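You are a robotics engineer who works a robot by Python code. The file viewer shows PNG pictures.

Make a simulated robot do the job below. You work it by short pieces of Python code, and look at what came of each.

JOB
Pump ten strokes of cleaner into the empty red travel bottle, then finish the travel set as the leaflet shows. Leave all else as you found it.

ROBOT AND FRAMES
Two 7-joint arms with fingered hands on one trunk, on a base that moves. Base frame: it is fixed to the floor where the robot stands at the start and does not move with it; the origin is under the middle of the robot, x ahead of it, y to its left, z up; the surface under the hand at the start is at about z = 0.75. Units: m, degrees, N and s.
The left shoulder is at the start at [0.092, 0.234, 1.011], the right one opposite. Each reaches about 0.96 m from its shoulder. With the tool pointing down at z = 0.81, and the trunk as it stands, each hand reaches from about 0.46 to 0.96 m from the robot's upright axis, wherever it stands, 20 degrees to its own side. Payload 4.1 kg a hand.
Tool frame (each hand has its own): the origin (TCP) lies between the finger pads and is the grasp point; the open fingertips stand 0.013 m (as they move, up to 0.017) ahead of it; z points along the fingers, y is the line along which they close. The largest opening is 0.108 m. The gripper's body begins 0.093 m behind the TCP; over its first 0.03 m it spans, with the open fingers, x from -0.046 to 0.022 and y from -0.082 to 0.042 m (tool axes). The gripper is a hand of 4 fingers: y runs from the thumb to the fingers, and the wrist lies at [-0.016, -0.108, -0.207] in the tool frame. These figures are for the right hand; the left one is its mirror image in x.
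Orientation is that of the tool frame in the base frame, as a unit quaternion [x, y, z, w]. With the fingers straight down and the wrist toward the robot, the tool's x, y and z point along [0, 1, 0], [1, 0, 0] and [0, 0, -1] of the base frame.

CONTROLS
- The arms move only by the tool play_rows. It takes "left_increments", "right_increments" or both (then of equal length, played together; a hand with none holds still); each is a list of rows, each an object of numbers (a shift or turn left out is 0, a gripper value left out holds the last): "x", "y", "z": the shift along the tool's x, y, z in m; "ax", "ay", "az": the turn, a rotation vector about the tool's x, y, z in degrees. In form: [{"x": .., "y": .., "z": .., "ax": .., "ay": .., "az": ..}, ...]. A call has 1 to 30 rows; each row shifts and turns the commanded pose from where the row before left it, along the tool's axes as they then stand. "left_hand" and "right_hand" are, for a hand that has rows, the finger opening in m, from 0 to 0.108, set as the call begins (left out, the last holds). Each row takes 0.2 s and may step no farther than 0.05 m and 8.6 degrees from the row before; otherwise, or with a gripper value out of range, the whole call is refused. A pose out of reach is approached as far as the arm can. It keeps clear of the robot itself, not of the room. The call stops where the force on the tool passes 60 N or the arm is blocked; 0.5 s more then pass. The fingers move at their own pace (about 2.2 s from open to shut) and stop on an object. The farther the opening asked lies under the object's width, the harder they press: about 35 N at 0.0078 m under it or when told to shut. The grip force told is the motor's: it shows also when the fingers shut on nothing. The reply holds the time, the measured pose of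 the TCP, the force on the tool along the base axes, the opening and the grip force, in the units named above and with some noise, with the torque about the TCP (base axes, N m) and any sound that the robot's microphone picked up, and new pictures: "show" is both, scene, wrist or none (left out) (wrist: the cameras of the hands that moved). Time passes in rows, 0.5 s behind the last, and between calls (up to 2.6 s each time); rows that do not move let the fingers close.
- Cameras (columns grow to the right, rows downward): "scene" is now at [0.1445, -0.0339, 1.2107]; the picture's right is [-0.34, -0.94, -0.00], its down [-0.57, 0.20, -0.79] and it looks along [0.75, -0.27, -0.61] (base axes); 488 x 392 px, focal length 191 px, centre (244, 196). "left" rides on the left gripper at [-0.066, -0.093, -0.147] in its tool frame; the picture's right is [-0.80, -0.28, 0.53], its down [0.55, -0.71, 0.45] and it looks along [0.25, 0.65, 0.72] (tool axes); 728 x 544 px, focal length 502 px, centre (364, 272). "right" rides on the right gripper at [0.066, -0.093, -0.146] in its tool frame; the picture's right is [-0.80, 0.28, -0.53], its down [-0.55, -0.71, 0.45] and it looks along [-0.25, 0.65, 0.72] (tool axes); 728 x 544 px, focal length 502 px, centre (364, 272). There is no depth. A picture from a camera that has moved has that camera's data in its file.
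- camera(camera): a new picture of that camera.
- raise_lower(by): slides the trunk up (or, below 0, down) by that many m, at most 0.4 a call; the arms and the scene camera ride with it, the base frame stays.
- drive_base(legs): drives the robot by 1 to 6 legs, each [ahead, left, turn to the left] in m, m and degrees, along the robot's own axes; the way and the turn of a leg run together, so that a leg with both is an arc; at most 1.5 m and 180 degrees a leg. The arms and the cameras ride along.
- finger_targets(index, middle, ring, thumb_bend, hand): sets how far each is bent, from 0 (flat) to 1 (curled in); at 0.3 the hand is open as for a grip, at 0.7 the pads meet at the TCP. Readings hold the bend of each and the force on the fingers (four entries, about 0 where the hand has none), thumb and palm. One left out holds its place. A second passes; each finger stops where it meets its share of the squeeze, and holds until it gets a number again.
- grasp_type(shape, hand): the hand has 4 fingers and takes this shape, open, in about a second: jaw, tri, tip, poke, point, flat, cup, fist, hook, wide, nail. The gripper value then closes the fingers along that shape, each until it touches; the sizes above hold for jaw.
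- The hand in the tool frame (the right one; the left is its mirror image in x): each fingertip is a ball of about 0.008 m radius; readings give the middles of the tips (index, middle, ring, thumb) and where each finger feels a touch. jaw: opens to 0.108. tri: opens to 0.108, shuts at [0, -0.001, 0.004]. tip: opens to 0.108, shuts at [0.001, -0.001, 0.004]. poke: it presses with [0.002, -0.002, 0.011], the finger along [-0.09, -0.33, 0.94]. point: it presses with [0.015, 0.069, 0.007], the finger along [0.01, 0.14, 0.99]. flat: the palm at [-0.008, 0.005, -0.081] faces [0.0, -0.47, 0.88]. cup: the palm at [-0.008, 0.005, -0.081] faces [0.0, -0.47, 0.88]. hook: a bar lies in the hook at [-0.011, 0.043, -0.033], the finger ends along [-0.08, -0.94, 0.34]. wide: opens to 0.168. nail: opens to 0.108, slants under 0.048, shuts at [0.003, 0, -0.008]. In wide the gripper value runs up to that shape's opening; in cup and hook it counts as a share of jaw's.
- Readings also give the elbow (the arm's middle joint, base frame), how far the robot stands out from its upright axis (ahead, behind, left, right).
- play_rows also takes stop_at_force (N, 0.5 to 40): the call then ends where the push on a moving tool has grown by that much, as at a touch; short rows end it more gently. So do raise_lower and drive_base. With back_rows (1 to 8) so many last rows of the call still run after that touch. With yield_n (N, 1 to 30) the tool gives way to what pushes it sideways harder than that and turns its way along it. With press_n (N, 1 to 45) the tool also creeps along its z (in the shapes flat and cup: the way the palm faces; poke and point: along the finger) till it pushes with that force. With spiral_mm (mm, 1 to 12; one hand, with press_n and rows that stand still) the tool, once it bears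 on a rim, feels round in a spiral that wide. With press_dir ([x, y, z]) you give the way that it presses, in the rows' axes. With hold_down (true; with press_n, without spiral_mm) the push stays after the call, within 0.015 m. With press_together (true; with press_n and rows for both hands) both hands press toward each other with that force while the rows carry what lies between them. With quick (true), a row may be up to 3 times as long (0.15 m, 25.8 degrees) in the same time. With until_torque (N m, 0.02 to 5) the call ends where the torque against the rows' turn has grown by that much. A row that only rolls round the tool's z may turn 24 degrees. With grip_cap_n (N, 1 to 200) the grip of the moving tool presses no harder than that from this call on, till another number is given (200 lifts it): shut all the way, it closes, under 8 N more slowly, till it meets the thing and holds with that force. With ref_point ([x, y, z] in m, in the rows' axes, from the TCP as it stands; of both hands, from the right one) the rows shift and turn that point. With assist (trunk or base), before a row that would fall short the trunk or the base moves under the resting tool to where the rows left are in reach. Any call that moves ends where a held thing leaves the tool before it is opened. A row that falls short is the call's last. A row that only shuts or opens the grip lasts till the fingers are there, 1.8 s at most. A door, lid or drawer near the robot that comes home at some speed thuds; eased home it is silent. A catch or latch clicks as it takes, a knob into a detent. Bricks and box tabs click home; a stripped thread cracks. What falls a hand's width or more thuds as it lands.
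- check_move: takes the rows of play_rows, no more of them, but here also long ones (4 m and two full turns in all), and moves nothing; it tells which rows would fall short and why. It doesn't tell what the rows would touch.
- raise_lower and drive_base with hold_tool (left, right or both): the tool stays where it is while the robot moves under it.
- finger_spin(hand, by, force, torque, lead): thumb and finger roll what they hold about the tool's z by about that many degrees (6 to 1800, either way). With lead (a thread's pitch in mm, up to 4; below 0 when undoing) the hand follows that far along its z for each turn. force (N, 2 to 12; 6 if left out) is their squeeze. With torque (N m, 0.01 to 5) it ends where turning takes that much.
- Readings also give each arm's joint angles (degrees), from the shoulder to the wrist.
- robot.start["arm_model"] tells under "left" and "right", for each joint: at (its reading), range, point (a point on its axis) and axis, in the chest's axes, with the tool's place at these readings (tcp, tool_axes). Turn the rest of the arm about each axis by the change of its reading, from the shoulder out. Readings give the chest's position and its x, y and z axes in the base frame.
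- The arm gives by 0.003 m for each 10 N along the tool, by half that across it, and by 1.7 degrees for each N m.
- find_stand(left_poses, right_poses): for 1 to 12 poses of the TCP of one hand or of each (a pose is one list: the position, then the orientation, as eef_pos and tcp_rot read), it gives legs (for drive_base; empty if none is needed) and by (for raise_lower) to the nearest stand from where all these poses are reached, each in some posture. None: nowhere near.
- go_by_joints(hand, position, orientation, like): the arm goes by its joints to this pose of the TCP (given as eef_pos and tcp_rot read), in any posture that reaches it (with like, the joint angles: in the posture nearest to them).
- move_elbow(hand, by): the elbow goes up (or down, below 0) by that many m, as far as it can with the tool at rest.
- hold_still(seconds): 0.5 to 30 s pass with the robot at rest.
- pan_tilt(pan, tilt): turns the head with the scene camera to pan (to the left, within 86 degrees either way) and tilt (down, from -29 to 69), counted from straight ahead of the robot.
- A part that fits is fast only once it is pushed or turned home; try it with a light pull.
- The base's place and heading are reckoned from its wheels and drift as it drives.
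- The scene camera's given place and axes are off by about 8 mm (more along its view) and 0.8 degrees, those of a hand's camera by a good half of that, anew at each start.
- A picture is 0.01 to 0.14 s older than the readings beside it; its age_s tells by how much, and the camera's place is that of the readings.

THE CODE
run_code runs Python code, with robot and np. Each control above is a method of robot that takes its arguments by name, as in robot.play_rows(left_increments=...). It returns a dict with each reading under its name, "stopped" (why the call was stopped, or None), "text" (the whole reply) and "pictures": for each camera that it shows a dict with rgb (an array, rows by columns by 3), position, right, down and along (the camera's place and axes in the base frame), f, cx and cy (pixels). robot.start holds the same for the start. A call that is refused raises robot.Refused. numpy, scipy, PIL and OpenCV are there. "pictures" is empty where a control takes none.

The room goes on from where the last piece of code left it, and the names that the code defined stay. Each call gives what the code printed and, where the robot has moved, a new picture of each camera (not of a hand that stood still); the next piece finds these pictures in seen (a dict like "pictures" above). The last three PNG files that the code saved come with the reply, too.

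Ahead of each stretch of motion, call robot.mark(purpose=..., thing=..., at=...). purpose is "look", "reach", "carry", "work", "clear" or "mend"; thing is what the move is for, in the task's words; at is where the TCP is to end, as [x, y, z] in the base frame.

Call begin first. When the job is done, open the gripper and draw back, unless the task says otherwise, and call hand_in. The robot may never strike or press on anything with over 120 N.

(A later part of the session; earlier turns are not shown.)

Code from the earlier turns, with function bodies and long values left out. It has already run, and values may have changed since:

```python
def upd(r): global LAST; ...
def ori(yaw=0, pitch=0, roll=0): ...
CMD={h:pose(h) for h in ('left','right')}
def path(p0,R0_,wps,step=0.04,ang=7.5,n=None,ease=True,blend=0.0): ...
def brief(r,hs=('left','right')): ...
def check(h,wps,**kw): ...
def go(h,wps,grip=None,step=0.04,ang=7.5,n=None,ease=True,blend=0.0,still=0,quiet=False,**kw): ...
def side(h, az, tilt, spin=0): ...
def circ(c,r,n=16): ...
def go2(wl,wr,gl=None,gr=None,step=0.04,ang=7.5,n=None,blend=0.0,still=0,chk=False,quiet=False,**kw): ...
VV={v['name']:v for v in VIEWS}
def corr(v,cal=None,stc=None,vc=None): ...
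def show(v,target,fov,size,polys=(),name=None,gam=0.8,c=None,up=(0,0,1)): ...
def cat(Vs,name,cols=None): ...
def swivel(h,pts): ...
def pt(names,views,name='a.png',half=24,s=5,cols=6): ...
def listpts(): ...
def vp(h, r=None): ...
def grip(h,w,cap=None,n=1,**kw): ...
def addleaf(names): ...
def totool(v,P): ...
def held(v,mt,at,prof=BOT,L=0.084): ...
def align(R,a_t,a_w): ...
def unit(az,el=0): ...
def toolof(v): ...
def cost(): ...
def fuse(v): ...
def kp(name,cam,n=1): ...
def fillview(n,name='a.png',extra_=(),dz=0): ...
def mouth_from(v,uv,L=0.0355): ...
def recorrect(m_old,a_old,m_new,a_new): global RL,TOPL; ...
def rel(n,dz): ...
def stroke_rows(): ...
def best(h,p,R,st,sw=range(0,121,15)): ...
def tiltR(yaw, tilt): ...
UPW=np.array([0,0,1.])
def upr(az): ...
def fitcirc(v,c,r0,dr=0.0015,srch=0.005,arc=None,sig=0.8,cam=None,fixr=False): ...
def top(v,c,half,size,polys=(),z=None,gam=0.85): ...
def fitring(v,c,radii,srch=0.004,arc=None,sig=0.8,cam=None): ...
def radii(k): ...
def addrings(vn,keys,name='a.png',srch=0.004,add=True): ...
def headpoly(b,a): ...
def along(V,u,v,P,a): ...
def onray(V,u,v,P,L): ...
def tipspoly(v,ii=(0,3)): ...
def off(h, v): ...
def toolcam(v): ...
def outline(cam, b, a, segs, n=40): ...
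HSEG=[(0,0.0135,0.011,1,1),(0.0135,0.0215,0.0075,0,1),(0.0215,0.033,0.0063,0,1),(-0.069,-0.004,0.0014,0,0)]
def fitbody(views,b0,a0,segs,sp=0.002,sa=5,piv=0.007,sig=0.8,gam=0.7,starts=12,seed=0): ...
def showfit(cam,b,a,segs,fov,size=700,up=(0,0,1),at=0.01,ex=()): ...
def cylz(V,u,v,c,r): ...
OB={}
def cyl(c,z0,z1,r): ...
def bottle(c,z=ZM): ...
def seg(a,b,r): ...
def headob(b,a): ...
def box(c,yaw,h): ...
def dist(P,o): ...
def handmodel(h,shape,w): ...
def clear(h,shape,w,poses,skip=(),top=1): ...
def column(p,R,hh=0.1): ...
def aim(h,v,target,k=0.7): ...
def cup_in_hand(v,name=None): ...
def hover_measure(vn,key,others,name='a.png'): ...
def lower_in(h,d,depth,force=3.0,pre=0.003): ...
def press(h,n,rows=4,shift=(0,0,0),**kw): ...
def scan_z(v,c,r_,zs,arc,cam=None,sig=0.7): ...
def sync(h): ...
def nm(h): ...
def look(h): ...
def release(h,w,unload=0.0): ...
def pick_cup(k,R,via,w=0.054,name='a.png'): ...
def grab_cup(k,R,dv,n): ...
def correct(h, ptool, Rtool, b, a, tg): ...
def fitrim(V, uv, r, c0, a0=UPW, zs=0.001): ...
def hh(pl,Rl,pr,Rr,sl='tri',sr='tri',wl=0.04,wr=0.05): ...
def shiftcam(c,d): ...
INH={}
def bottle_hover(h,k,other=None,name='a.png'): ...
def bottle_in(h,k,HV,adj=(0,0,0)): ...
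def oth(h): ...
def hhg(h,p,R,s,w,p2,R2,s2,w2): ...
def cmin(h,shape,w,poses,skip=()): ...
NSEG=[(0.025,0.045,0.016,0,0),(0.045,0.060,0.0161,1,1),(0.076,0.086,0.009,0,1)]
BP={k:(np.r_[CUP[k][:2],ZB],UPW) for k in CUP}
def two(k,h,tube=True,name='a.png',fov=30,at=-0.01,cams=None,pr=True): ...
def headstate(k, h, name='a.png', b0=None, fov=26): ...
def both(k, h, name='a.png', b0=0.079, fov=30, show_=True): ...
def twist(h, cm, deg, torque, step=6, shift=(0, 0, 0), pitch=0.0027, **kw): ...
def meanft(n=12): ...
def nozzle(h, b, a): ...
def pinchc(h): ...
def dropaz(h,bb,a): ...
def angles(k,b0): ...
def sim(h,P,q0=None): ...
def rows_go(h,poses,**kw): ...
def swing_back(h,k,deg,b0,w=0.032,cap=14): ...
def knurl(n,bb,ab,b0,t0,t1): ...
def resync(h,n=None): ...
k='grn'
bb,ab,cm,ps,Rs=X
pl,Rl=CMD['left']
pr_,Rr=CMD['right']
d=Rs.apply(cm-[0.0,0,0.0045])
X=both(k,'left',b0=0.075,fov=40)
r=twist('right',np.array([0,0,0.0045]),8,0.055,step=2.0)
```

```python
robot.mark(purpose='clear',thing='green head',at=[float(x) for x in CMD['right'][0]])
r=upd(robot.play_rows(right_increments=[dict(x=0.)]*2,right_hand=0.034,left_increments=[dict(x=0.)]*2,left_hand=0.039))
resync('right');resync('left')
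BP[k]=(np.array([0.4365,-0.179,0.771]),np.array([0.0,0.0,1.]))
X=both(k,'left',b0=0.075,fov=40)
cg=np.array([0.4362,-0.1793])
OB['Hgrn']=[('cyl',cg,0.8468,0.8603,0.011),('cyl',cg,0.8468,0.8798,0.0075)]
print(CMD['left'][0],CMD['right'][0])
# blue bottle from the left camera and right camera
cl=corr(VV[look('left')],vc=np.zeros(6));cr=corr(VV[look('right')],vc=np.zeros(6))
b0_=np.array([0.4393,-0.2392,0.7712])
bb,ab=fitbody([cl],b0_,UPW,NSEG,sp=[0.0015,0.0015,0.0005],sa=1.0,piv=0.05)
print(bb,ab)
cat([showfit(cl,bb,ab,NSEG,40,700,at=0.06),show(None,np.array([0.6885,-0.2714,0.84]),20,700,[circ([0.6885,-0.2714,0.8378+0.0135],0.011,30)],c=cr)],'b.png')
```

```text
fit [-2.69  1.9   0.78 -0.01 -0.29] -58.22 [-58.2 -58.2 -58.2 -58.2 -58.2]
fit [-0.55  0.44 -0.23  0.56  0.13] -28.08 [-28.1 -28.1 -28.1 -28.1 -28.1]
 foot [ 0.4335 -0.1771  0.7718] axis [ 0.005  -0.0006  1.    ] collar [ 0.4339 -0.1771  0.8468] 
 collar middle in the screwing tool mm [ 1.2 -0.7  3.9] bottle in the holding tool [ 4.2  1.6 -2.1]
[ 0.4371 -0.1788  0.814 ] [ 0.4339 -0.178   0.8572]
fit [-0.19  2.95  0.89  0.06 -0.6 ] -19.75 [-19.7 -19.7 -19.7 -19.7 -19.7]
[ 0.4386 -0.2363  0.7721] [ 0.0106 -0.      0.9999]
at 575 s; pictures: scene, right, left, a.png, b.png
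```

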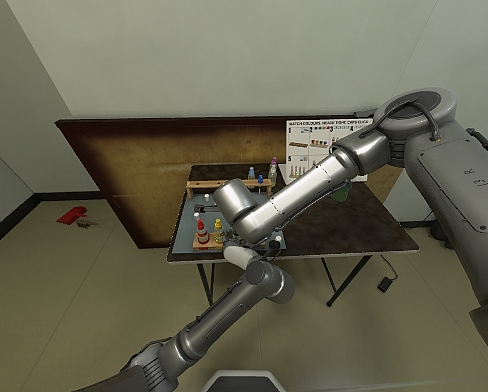

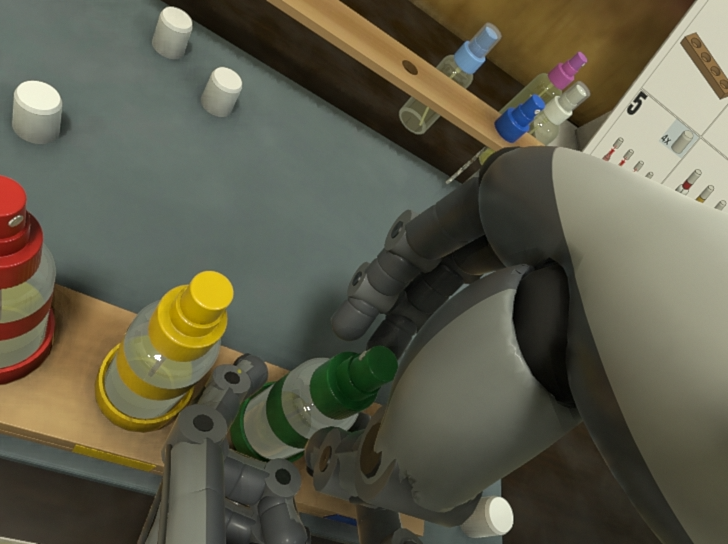

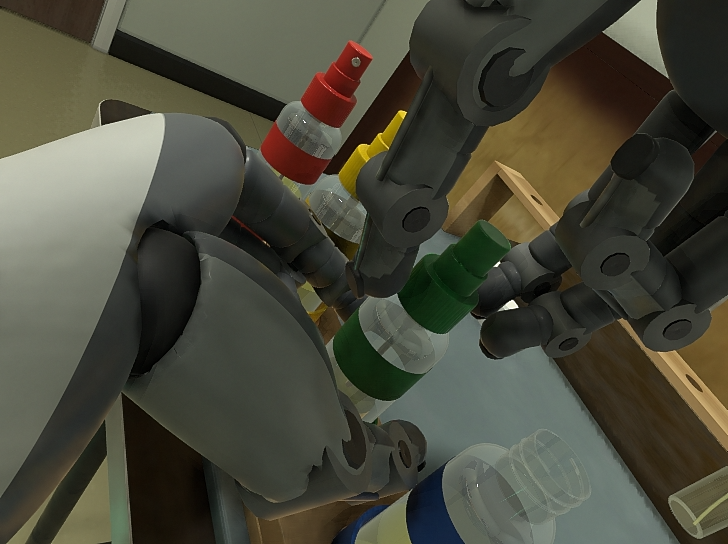

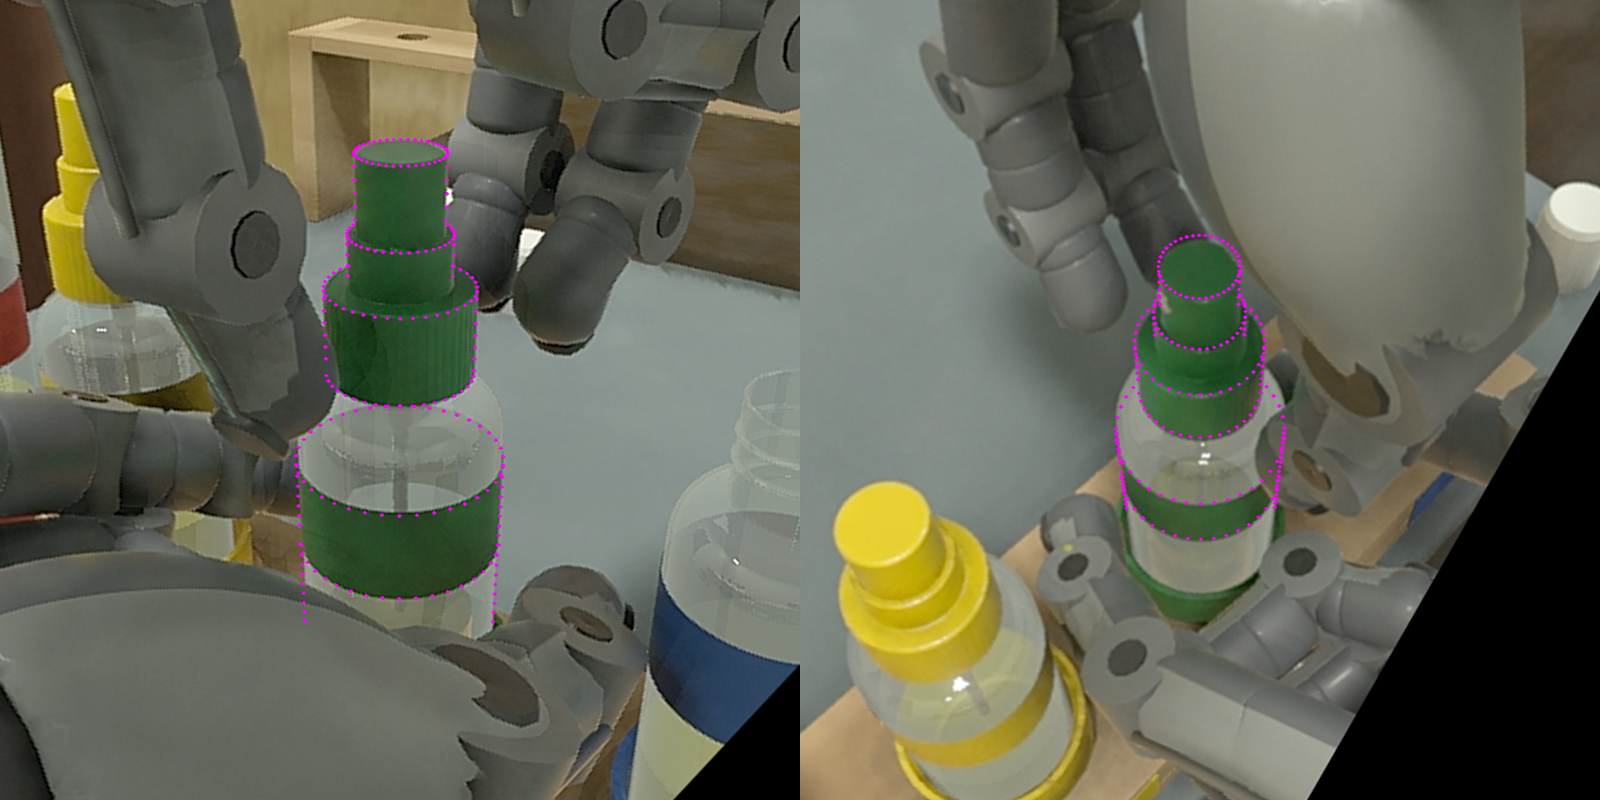

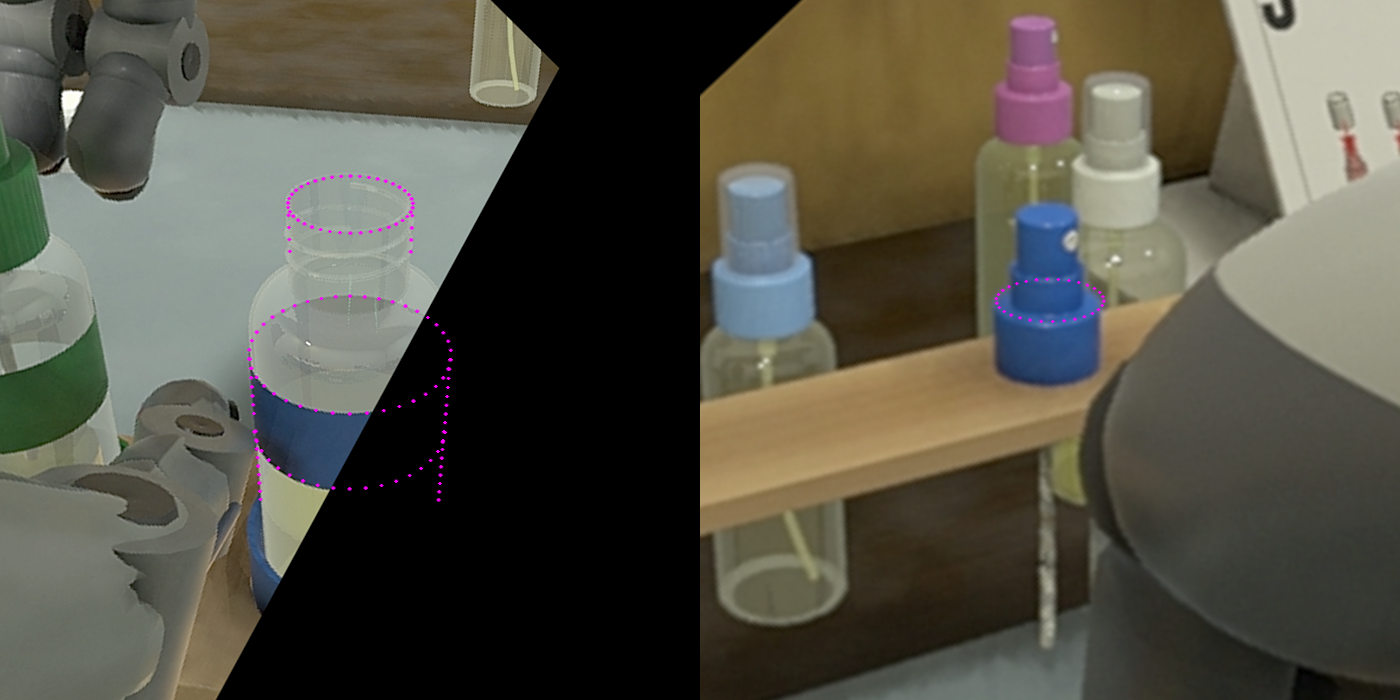

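```python
cg=np.array([0.4340,-0.1778])
OB['Hgrn']=[('cyl',cg,0.8468,0.8603,0.011),('cyl',cg,0.8468,0.8798,0.0075)]
print(OB['bgrn'],OB['bblu'])
pl,Rl=CMD['left'];pr_,Rr=CMD['right']
RH2=side('left',-4,70)
cb=np.array([0.4386,-0.2375,0.811])
pL=cb-RH2.apply([0,-0.0012,0.0045])
zl=RH2.apply([0,0,1]);z0=Rl.apply([0,0,1])
wl=[(pl-0.043*z0,Rl),(pL-0.043*zl,RH2),(pL-0.02*zl,RH2)]
pR=np.array([0.6885,-0.2714,0.852])
wr=[(pr_+[0,0,0.045],Rr),(pr_+[0.04,-0.015,0.065],Rr),(pR+[-0.03,0.01,0.07],ori(12)),(pR+[0,0,0.045],ori(12))]
print(pL)
PL=path(pl,Rl,wl,0.018,7.5,14,True,0.3);PR=path(pr_,Rr,wr,0.035,7.5,14,True,0.4)
print(clear('left','tip',0.039,PL,top=4));print(clear('left','tip',0.039,[(pL,RH2)],skip=('bblu',),top=4));print(clear('right','tri',0.034,PR,top=4))
print([hh(*a,*b,'tip','tri',0.039,0.034)[0] for a,b in zip(PL,PR)])
go2(wl+[(pL,RH2)],wr,n=16,blend=0.3,chk=True);
```

```text
[('cyl', array([ 0.4352, -0.1793]), 0.7718, 0.8398000000000001, 0.016), ('cyl', array([ 0.4352, -0.1793]), 0.7718, 0.8578, 0.0092)] [('cyl', array([ 0.4383, -0.2392]), 0.7718, 0.8398000000000001, 0.016), ('cyl', array([ 0.4383, -0.2392]), 0.7718, 0.8578, 0.0092)]
[ 0.4345 -0.236   0.8125]
2.9:bgrn/thumb 5.5:byel/index 8.2:bblu/thumb 11.7:holder/ring
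2.9:bgrn/index 8.7:holder/ring 10.5:cblu/thumb 13.6:cgrn/ring
7.7:Hgrn/thumb 9.7:bgrn/middle 22.9:Hblu/thumb 34.7:bblu/middle
[np.float64(26.8), np.float64(46.3), np.float64(68.2), np.float64(86.1), np.float64(101.1), np.float64(117.8), np.float64(136.3), np.float64(156.4), np.float64(177.5), np.float64(199.4), np.float64(220.9), np.float64(235.5), np.float64(241.9), np.float64(244.8)]
16 every row is in reach
left fingertips at the last pose, as now bent (base frame): [[0.439, -0.209, 0.811], [0.382, -0.236, 0.82], [0.368, -0.239, 0.807], [0.433, -0.264, 0.81]]
right fingertips at the last pose, as now bent (base frame): [[0.711, -0.257, 0.894], [0.714, -0.275, 0.894], [0.687, -0.299, 0.958], [0.664, -0.279, 0.895]]
at 579 s; pictures: scene
```

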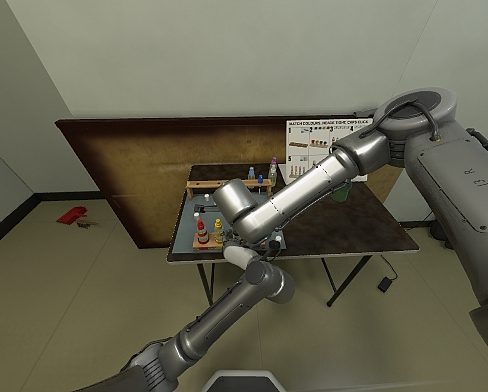

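```python
robot.mark(purpose='reach',thing='blue head',at=[float(x) for x in pR])
r=go2(wl,wr,n=15,blend=0.3,still=1)
cl=corr(VV[look('left')],vc=np.zeros(6));nr=look('right');cr=corr(VV[nr],vc=np.zeros(6))
bb,ab=fitbody([cl],np.array([0.4386,-0.2375,0.7715]),UPW,NSEG,sp=[0.0015,0.0015,0.0004],sa=1.0,piv=0.05);BP['blu']=(bb,ab)
b,a=fitbody([cr],np.array([0.6885,-0.2714,0.8378]),UPW,HSEG[:3],sp=[0.002,0.002,0.0002],sa=0.5,piv=0.007)
print(bb,ab,b,a)
cat([showfit(cl,bb,ab,NSEG,40,700,at=0.06),showfit(cr,b,a,HSEG[:3],24,700)],'a.png')
```

```text
left p [ 0.4148 -0.2347  0.8188] z [ 0.937 -0.063 -0.343] y [0.068 0.998 0.001] F [0.5, -0.7, -0.3] T [0.03, 0.01, 0.0] w 0.0414 g 0.0 ff [0.0, 0.1, 0.0, 0.0, 0.0, 0.0] J [22.5, -2.0, -57.8, 109.8, 115.3, 113.8, -39.1]
right p [ 0.6889 -0.2696  0.8981] z [ 0.005  0.003 -1.   ] y [0.977 0.211 0.006] F [0.2, 0.1, 0.8] T [0.01, 0.0, -0.03] w 0.0346 g 0.1 ff [0.0, 0.0, 0.0, 0.0, 0.0, 0.0] J [94.5, 37.6, -104.5, 81.3, 66.2, -41.6, 69.3]
   left joints allow a turn about the tool's z of : [180.0, -10.0]
   right joints allow a turn about the tool's z of : [80.0, -20.0]
   left err mm [-0.9 -0.  -0.6] deg [0.06 0.04 0.12]
   right err mm [0.4 1.8 1.1] deg [ 0.2  -0.31  0.18]
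fit [ 0.12  0.53  0.32  0.27 -0.03] -25.71 [-25.7 -25.7 -25.7 -25.7 -25.7]
fit [ 1.59  0.4   0.02  0.06 -0.08] -32.74 [-32.7 -32.7 -32.7 -32.7 -32.7]
[ 0.4387 -0.2372  0.7718] [0.001  0.0046 1.    ] [ 0.6901 -0.271   0.8378] [0.0014 0.0009 1.    ]
at 586 s; pictures: scene, right, left, a.png
```

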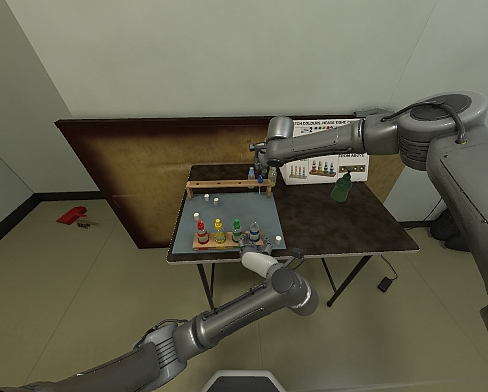

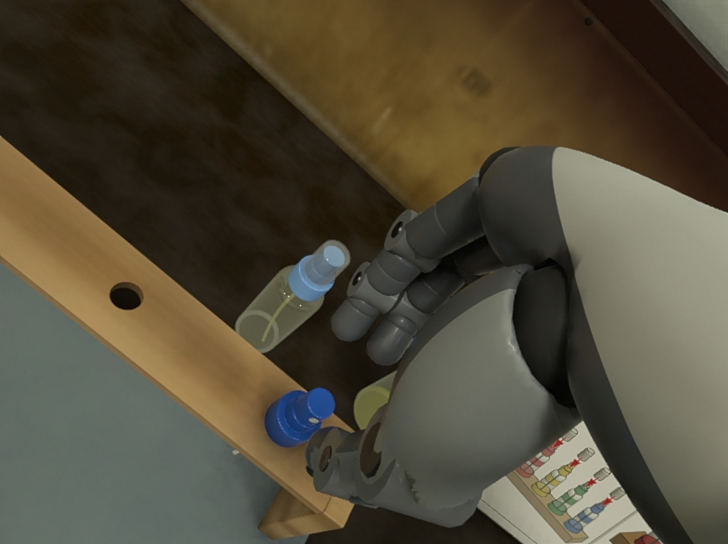

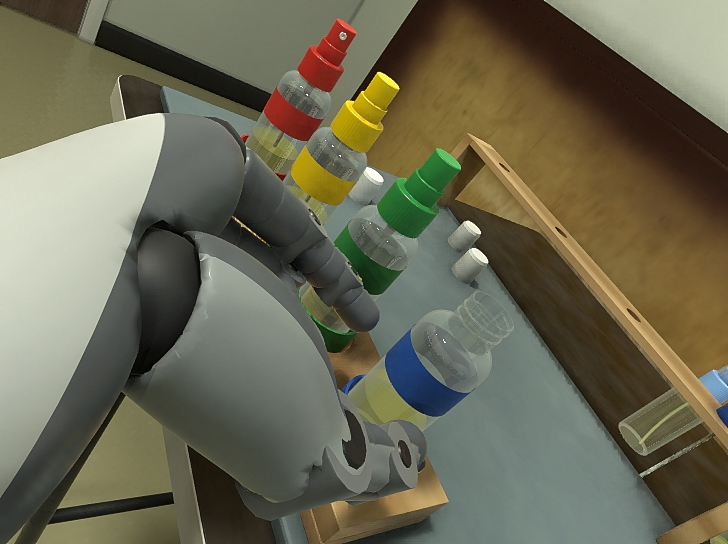

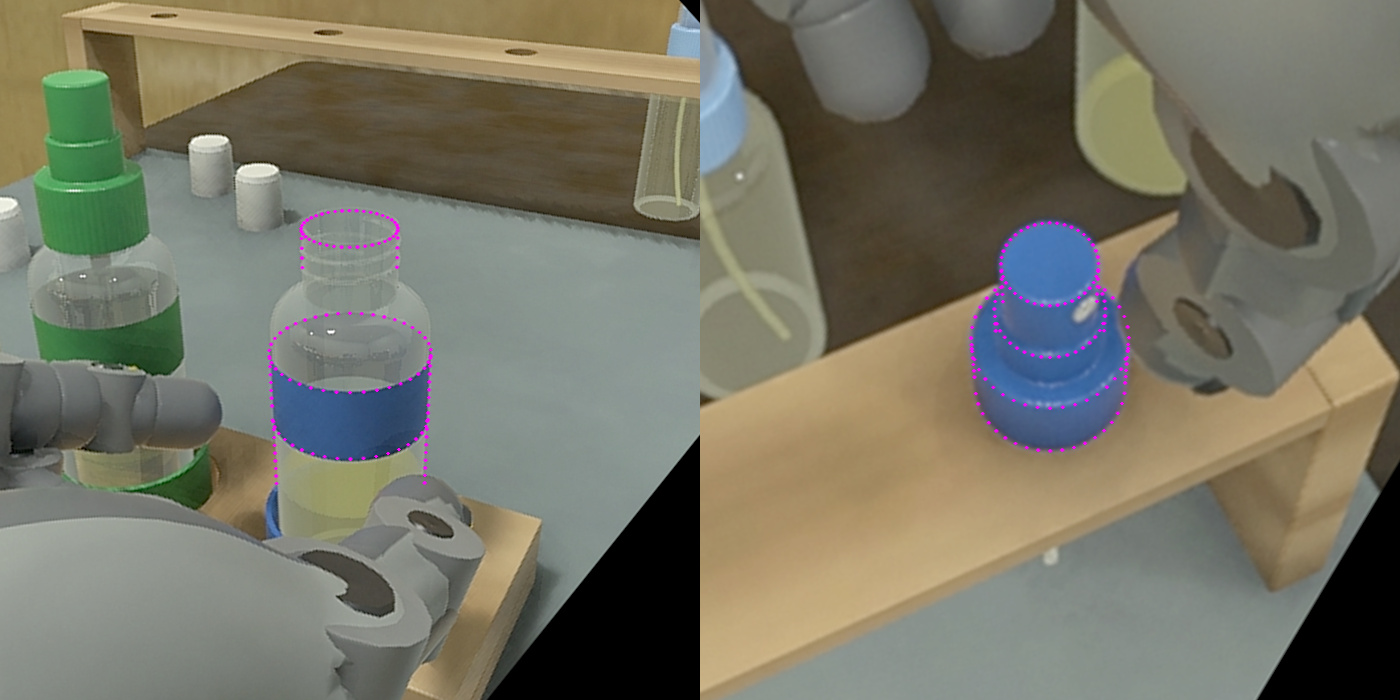

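```python
k='blu'
nl=look('left');nr=look('right');pl,Rl=VV[nl]['tool'];pr_,Rr=VV[nr]['tool']
dL=(bb+0.0392*ab)-(pl+Rl.apply([0,-0.0006,0.0047]))
dR_=b-(pr_+Rr.apply([0.0002,0,0.0135]))
print(dL,dR_)
r=go2([(CMD['left'][0]+dL,CMD['left'][1])],[(CMD['right'][0]+dR_*[1,1,0.3],CMD['right'][1]),(CMD['right'][0]+dR_,CMD['right'][1])],n=5,still=1)
nl=look('left');nr=look('right');cl=corr(VV[nl],vc=np.zeros(6));cr=corr(VV[nr],vc=np.zeros(6));pl,Rl=VV[nl]['tool'];pr_,Rr=VV[nr]['tool']
bb,ab=fitbody([cl],*BP[k],NSEG,sp=[0.0015,0.0015,0.0004],sa=0.7,piv=0.05);BP['blu']=(bb,ab)
b,a=fitbody([cr],b,UPW,HSEG[:3],sp=[0.0015,0.0015,0.0005],sa=0.5,piv=0.007)
print('bottle in tool',(Rl.inv().apply(bb+0.0392*ab-pl)*1000).round(1),'head base in tool',(Rr.inv().apply(b-pr_)*1000).round(1))
cat([showfit(cl,bb,ab,NSEG,40,700,at=0.06),showfit(cr,b,a,HSEG[:3],28,700)],'a.png')
```

```text
[ 0.0192 -0.0003 -0.0059] [ 0.0008 -0.0017 -0.0473]
left p [ 0.4333 -0.2354  0.8121] z [ 0.937 -0.063 -0.343] y [0.068 0.998 0.001] F [0.2, -0.2, 0.3] T [0.01, -0.03, -0.03] w 0.0413 g 0.1 ff [0.1, 0.1, 0.1, 0.0, 0.1, 0.0] J [24.9, -1.4, -56.8, 106.9, 118.4, 113.2, -36.8]
right p [ 0.6903 -0.2735  0.8504] z [ 0.007  0.002 -1.   ] y [0.977 0.211 0.007] F [-0.3, -0.2, 0.6] T [-0.02, -0.01, 0.02] w 0.0346 g 0.1 ff [0.0, 0.1, 0.1, 0.0, 0.0, 0.0] J [89.9, 35.8, -104.9, 78.7, 61.2, -39.5, 71.4]
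   left joints allow a turn about the tool's z of : [180.0, -20.0]
   right joints allow a turn about the tool's z of : [80.0, -20.0]
   left err mm [-1.6 -0.4 -1.4] deg [0.06 0.04 0.12]
   right err mm [ 1.  -0.4  0.7] deg [ 0.12 -0.39  0.18]
fit [-0.62 -0.47 -0.51  0.14 -0.1 ] -27.36 [-27.4 -27.4 -27.4 -27.4 -27.4]
fit [-0.72 -0.51  0.04  0.08  0.11] -32.14 [-32.1 -32.1 -32.1 -32.1 -32.1]
bottle in tool [-0.4 -1.6  4.2] head base in tool [ 2.1 -0.6 13.3]
at 593 s; pictures: scene, right, left, a.png
```

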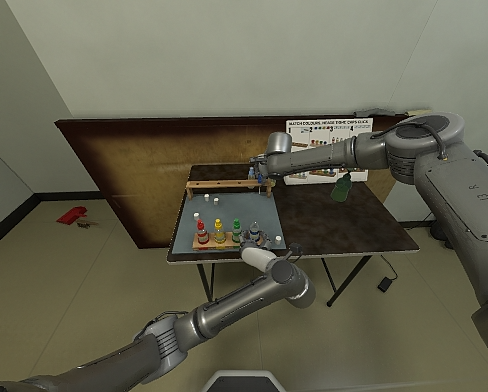

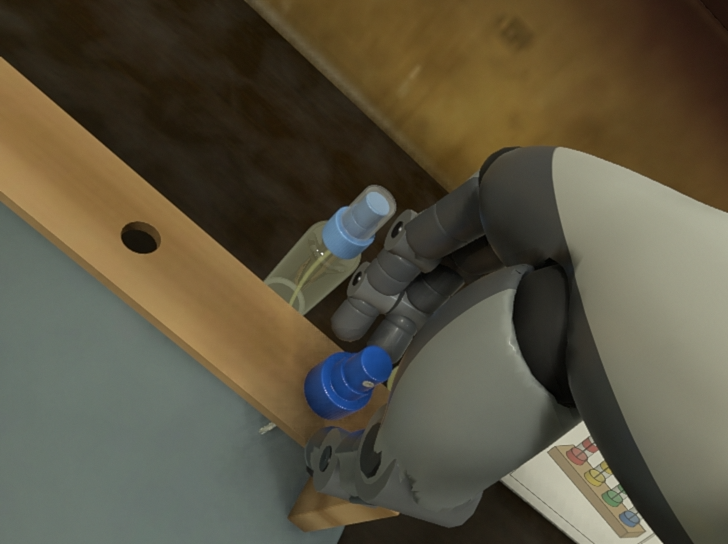

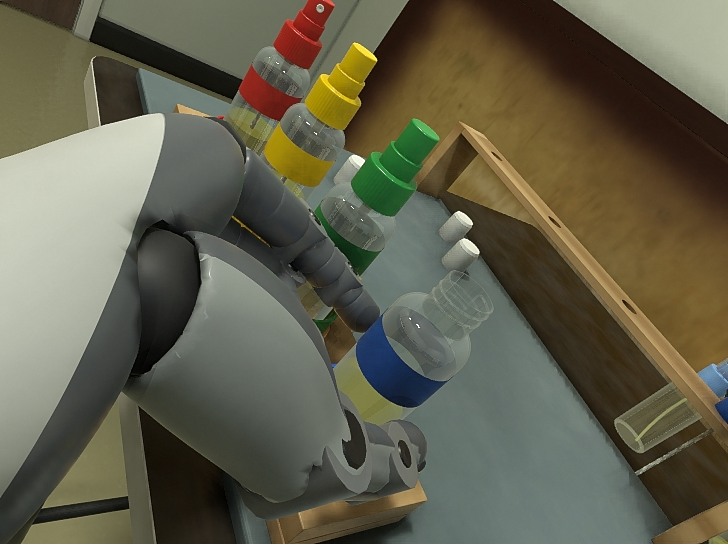

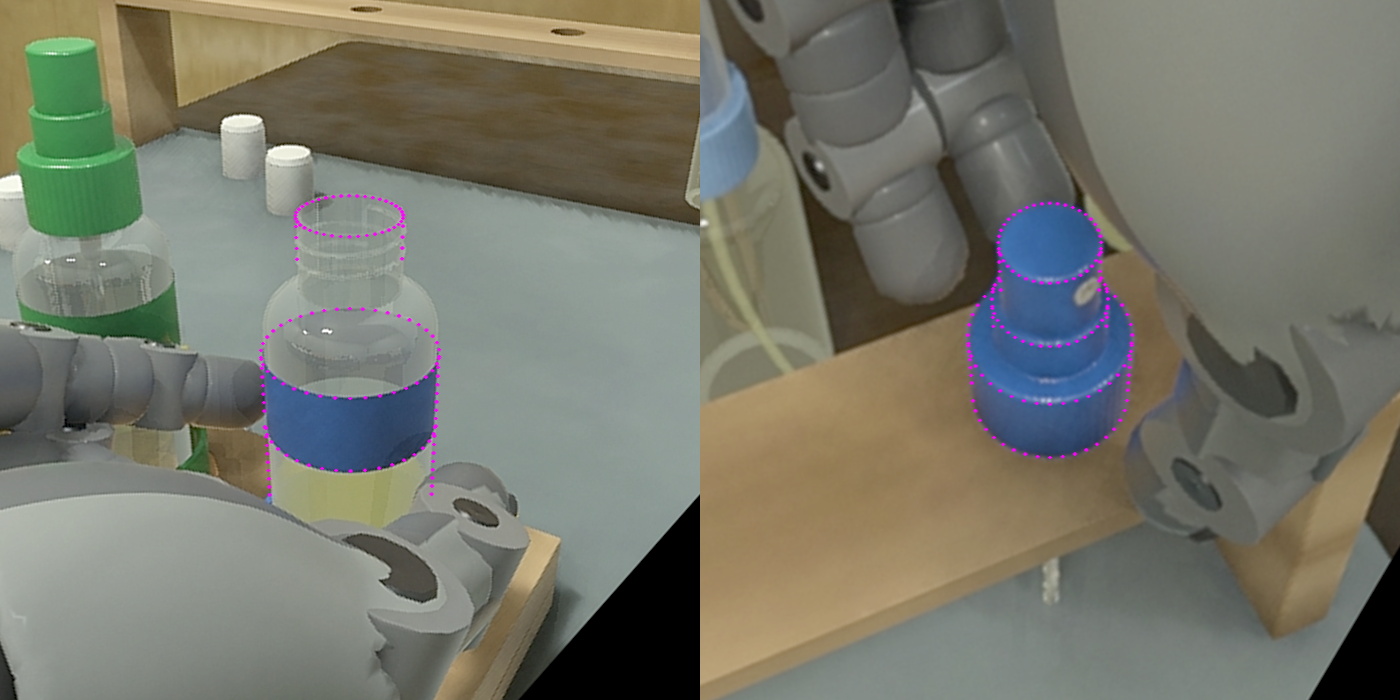

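```python
d=Rr.apply([0.0016,-0.0003,0])
r=go('right',[(CMD['right'][0]+d,CMD['right'][1])],n=1,quiet=True)
r=upd(robot.play_rows(right_increments=[dict(x=0.)],right_hand=0.0,left_increments=[dict(x=0.)],left_hand=0.0,grip_cap_n=12));brief(r)
nl=look('left');nr=look('right');cl=corr(VV[nl],vc=np.zeros(6));cr=corr(VV[nr],vc=np.zeros(6));pl,Rl=VV[nl]['tool'];pr_,Rr=VV[nr]['tool']
bb,ab=fitbody([cl],*BP[k],NSEG,sp=[0.0015,0.0015,0.0004],sa=1.0,piv=0.05);BP['blu']=(bb,ab)
b,a=fitbody([cr],b,UPW,HSEG[:3],sp=[0.0015,0.0015,0.0005],sa=1.5,piv=0.007)
INH['right']=(Rr.inv().apply(b-pr_),Rr.inv().apply(a))
print('bottle in tool',(Rl.inv().apply(bb+0.0392*ab-pl)*1000).round(1),ab,'head base in tool',(Rr.inv().apply(b-pr_)*1000).round(1),a)
cat([showfit(cl,bb,ab,NSEG,40,700,at=0.06),showfit(cr,b,a,HSEG[:3],28,700)],'a.png')
```

```text
left p [ 0.4334 -0.2353  0.8119] z [ 0.937 -0.063 -0.343] y [0.068 0.998 0.001] F [0.0, -0.5, 1.6] T [-0.02, 0.02, -0.01] w 0.0254 g 12.2 ff [11.3, 0.0, 0.0, 0.0, 11.3, 0.0] J [24.9, -1.4, -56.8, 106.9, 118.4, 113.2, -36.9]
right p [ 0.6895 -0.2708  0.8519] z [ 0.007  0.002 -1.   ] y [0.977 0.211 0.007] F [0.1, 0.2, 0.7] T [0.0, -0.01, 0.02] w 0.0139 g 9.3 ff [4.7, 2.7, 0.1, 0.0, 7.7, 0.0] J [89.9, 35.7, -104.8, 78.9, 61.0, -39.6, 71.7]
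   left_mean force : [0.12, 0.09, -0.2]
   left_touch : [[-0.0004, 0.0153, 0.0039], None, None, [0.0006, -0.0156, 0.0032]]
   right_mean force : [0.14, -0.1, 0.17]
   right_touch : [[0.0083, 0.0076, 0.0037], [-0.0076, 0.0081, 0.0028], None, [0.0002, -0.0105, 0.0034]]
   left joints allow a turn about the tool's z of : [180.0, -20.0]
   right joints allow a turn about the tool's z of : [80.0, -20.0]
fit [ 0.14  0.36 -0.14  0.76 -0.2 ] -27.01 [-27. -27. -27. -27. -27.]
fit [ 0.02  0.08 -0.15  1.89 -0.33] -27.71 [-27.7 -27.7 -27.7 -27.7 -27.7]
bottle in tool [-0.4 -1.4  4.3] [0.0077 0.0198 0.9998] head base in tool [-0.4 -0.1 14. ] [0.009  0.0322 0.9994]
at 601 s; pictures: scene, right, left, a.png
```

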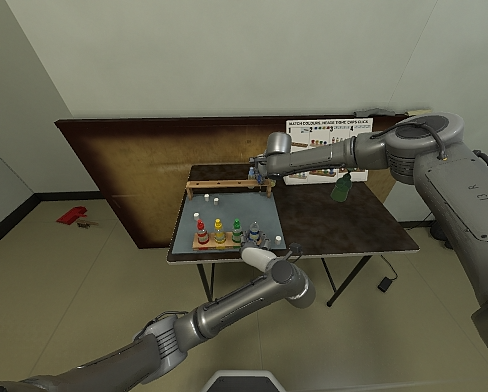

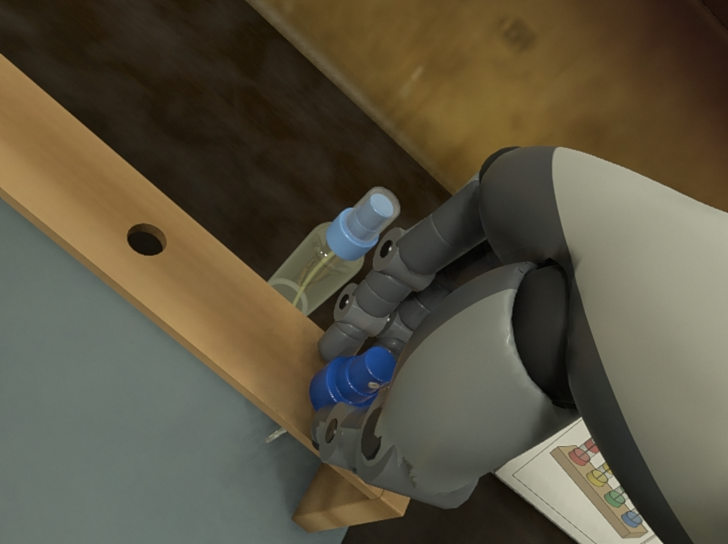

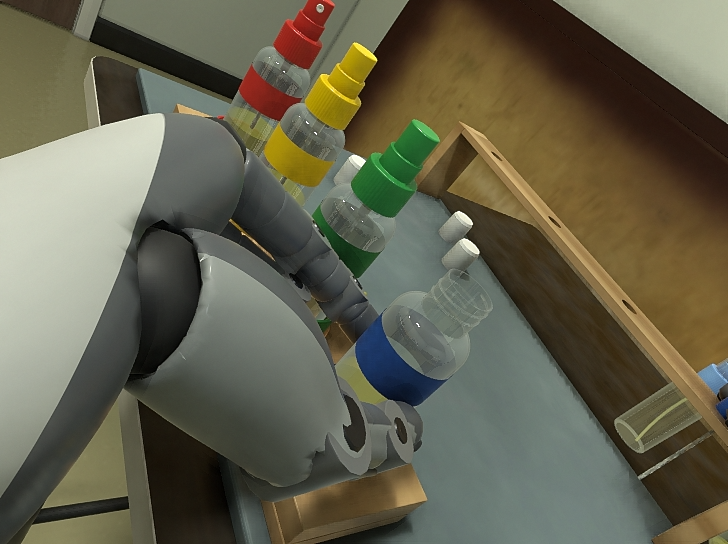

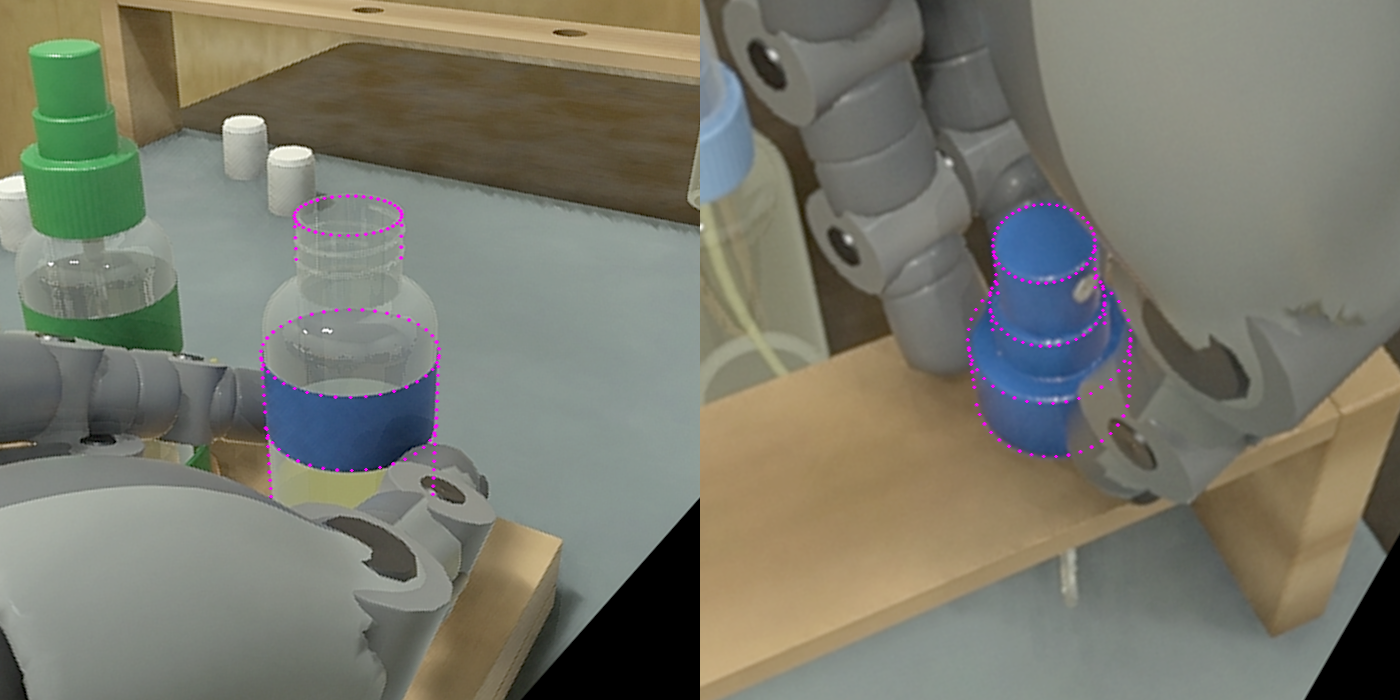

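```python
mB=bb+0.086*ab;print(mB)
p0,R0=CMD['right']
pT=np.array([mB[0],mB[1],0.950])
wr=[(p0+[0,0,0.085],R0),(p0+[-0.02,0,0.102],R0),(pT+[0,0,0.004],ori(108)),(pT,ori(108))]
pS=np.array([mB[0],mB[1],0.858])
for y in(108,70,30,0,-20,-40):
    print(y,hh(*CMD['left'],pS,ori(y),'tip','tri',0.028,0.034),clear('right','tri',0.034,[(pS,ori(y))],skip=('bblu','Hblu'),top=2))
check('right',wr+[(pS,ori(108)),(pS,ori(30)),(pS,ori(-42))],step=0.06,ang=15);
```

```text
[ 0.4385 -0.2364  0.8572]
108 (np.float64(13.2), 'index', 'index') 11.3:Hgrn/middle 12.1:bgrn/middle
70 (np.float64(20.4), 'thumb', 'thumb') 11.5:Hgrn/index 12.3:bgrn/index
30 (np.float64(16.2), 'thumb', 'thumb') 21.7:bgrn/index 24.3:Hgrn/index
0 (np.float64(21.3), 'thumb', 'thumb') 34.3:bgrn/index 38.6:Hgrn/index
-20 (np.float64(18.2), 'index', 'thumb') 33.4:bgrn/thumb 34.8:Hgrn/thumb
-40 (np.float64(14.7), 'index', 'thumb') 23.7:Hgrn/thumb 25.5:bgrn/thumb
21 every row is in reach
right fingertips at the last pose, as now bent (base frame): [[0.455, -0.238, 0.854], [0.442, -0.253, 0.855], [0.417, -0.255, 0.93], [0.426, -0.226, 0.856]]
at 605 s; pictures: scene
```

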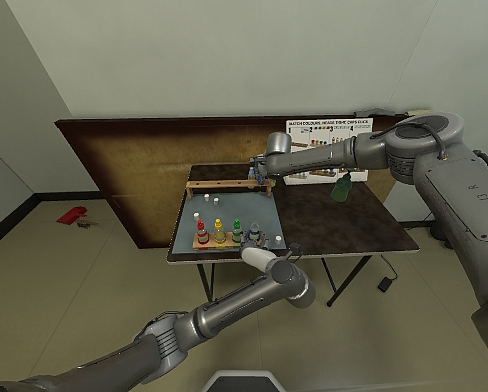

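```python
robot.mark(purpose='carry',thing='blue head',at=[float(x) for x in pT])
ps=path(p0,R0,[(p0+[0,0,0.088],R0)],step=0.02,n=5,ease=False)
ps=[(p0+[0,0,z],R0) for z in(0.006,0.02,0.04,0.062,0.084)]
ps+=path(p0+[0,0,0.084],R0,[(p0+[-0.012,0,0.102],R0),(pT+[0,0,0.004],ori(108)),(pT,ori(108))],step=0.035,ang=7.8,ease=False,blend=0.3)
ps+=[ps[-1]]
r=rows_go('right',ps);brief(r)
HV=two(k,'right')
```

```text
left p [ 0.4346 -0.235   0.8126] z [ 0.937 -0.063 -0.343] y [0.068 0.998 0.001] F [0.2, 0.5, 0.1] T [0.0, 0.0, -0.01] w 0.0255 g 11.8 ff [11.4, 0.0, 0.0, 0.0, 11.4, 0.0] J [25.1, -1.5, -56.6, 107.1, 118.5, 113.3, -37.2]
right p [ 0.4391 -0.2375  0.9507] z [ 0.002  0.    -1.   ] y [-0.312  0.95  -0.   ] F [-0.1, 0.2, 0.9] T [-0.02, -0.06, 0.01] w 0.0131 g 11.7 ff [6.8, 4.6, 0.0, 0.0, 10.5, 0.1] J [90.1, 52.3, -79.4, 107.3, 123.6, -55.0, -45.0]
   left_touch : [[-0.0009, 0.0146, 0.0033], None, None, [0.0015, -0.0162, 0.0036]]
   right_touch : [[0.0077, 0.0066, 0.0043], [-0.0074, 0.0069, 0.0043], None, [-0.0003, -0.0117, 0.003]]
   right joints allow a turn about the tool's z of : [30.0, -150.0]
fit [ 2.73  0.06 -0.53 -1.25  0.23] -51.07 [-51.1 -51.1 -51.1 -51.1 -51.1]
fit [ 0.97 -0.02  0.48  2.82  0.44] -53.99 [-54. -54. -54. -54. -54.]
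 mouth [ 0.4412 -0.2366  0.8566] [ 0.0016 -0.0016  1.    ] 
 head [ 0.4405 -0.238   0.938 ] [-0.0395  0.0612  0.9973] mouth-base mm [  0.7   1.4 -81.4] mouth-tip [ -2.1   5.6 -12.6]
at 612 s; pictures: scene, right, a.png
```

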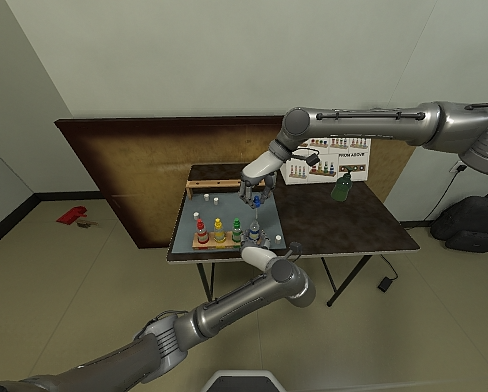

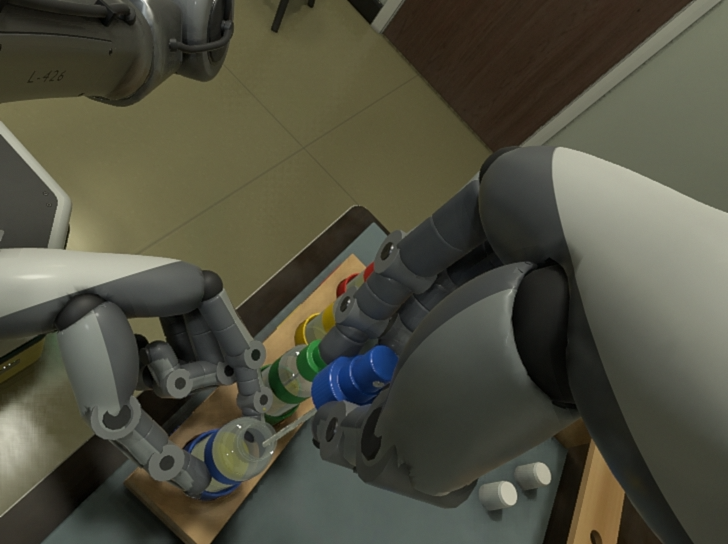

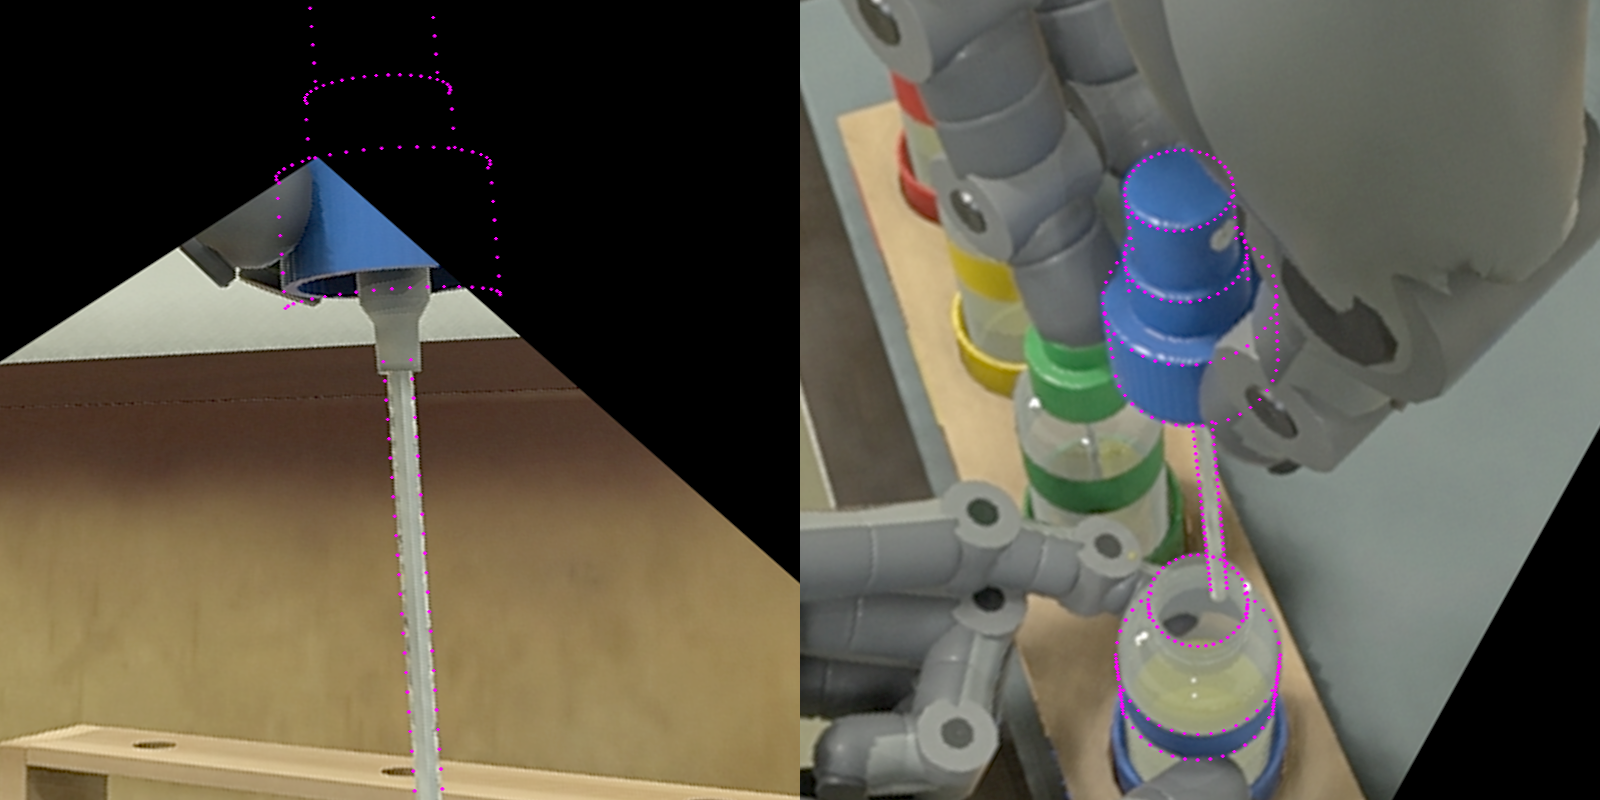

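```python
p,R,b,a,m,ab=HV;BP[k]=(m-0.086*ab,ab)
pn,Rn=correct('right',p,R,b,a,m+[-0.0005,0,0.004])
print(pn,CMD['right'][0],Rn.apply([0,0,1]))
print(hh(*CMD['left'],pn-[0,0,0.012],Rn,'tip','tri',0.028,0.02))
r=go('right',[(pn+[0,0,0.073],Rn),(pn,Rn)],step=0.013,ang=2,still=1)
HV=two(k,'right',tube=False,fov=22,at=-0.004)
```

```text
[ 0.4392 -0.2358  0.8727] [ 0.4385 -0.2364  0.95  ] [-0.0395  0.0612 -0.9973]
(np.float64(19.9), 'index', 'index')
right p [ 0.44   -0.2375  0.8746] z [-0.036  0.061 -0.997] y [-0.311  0.948  0.069] F [0.9, -0.1, 0.9] T [0.0, 0.02, 0.0] w 0.0134 g 11.4 ff [6.7, 5.2, 0.0, 0.0, 9.8, 0.0] J [82.1, 49.8, -81.2, 104.7, 122.0, -50.0, -51.3]
   left_touch : [[-0.0009, 0.015, 0.0042], None, None, [0.0009, -0.0165, 0.0037]]
   right_touch : [[0.0064, 0.0081, 0.0041], [-0.007, 0.0081, 0.003], None, [0.0005, -0.0119, 0.0024]]
   right joints allow a turn about the tool's z of : [20.0, -150.0]
   err mm [ 0.8 -1.7  1.9] deg [-0.   -0.21  0.18]
fit [-0.17 -0.25 -0.   -0.52  0.22] -54.23 [-54.2 -54.2 -54.2 -54.2 -54.2]
fit [ 0.04 -0.09  0.04  0.08  0.17] -61.57 [-61.6 -61.6 -61.6 -61.6 -61.6]
 mouth [ 0.4409 -0.237   0.8566] [-0.0032 -0.0102  0.9999] 
 head [ 0.4406 -0.2369  0.8612] [-0.0058  0.0007  1.    ] mouth-base mm [ 0.3 -0.1 -4.5] mouth-tip [-0.1 -0.  64.5]
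at 620 s; pictures: scene, right, a.png
```

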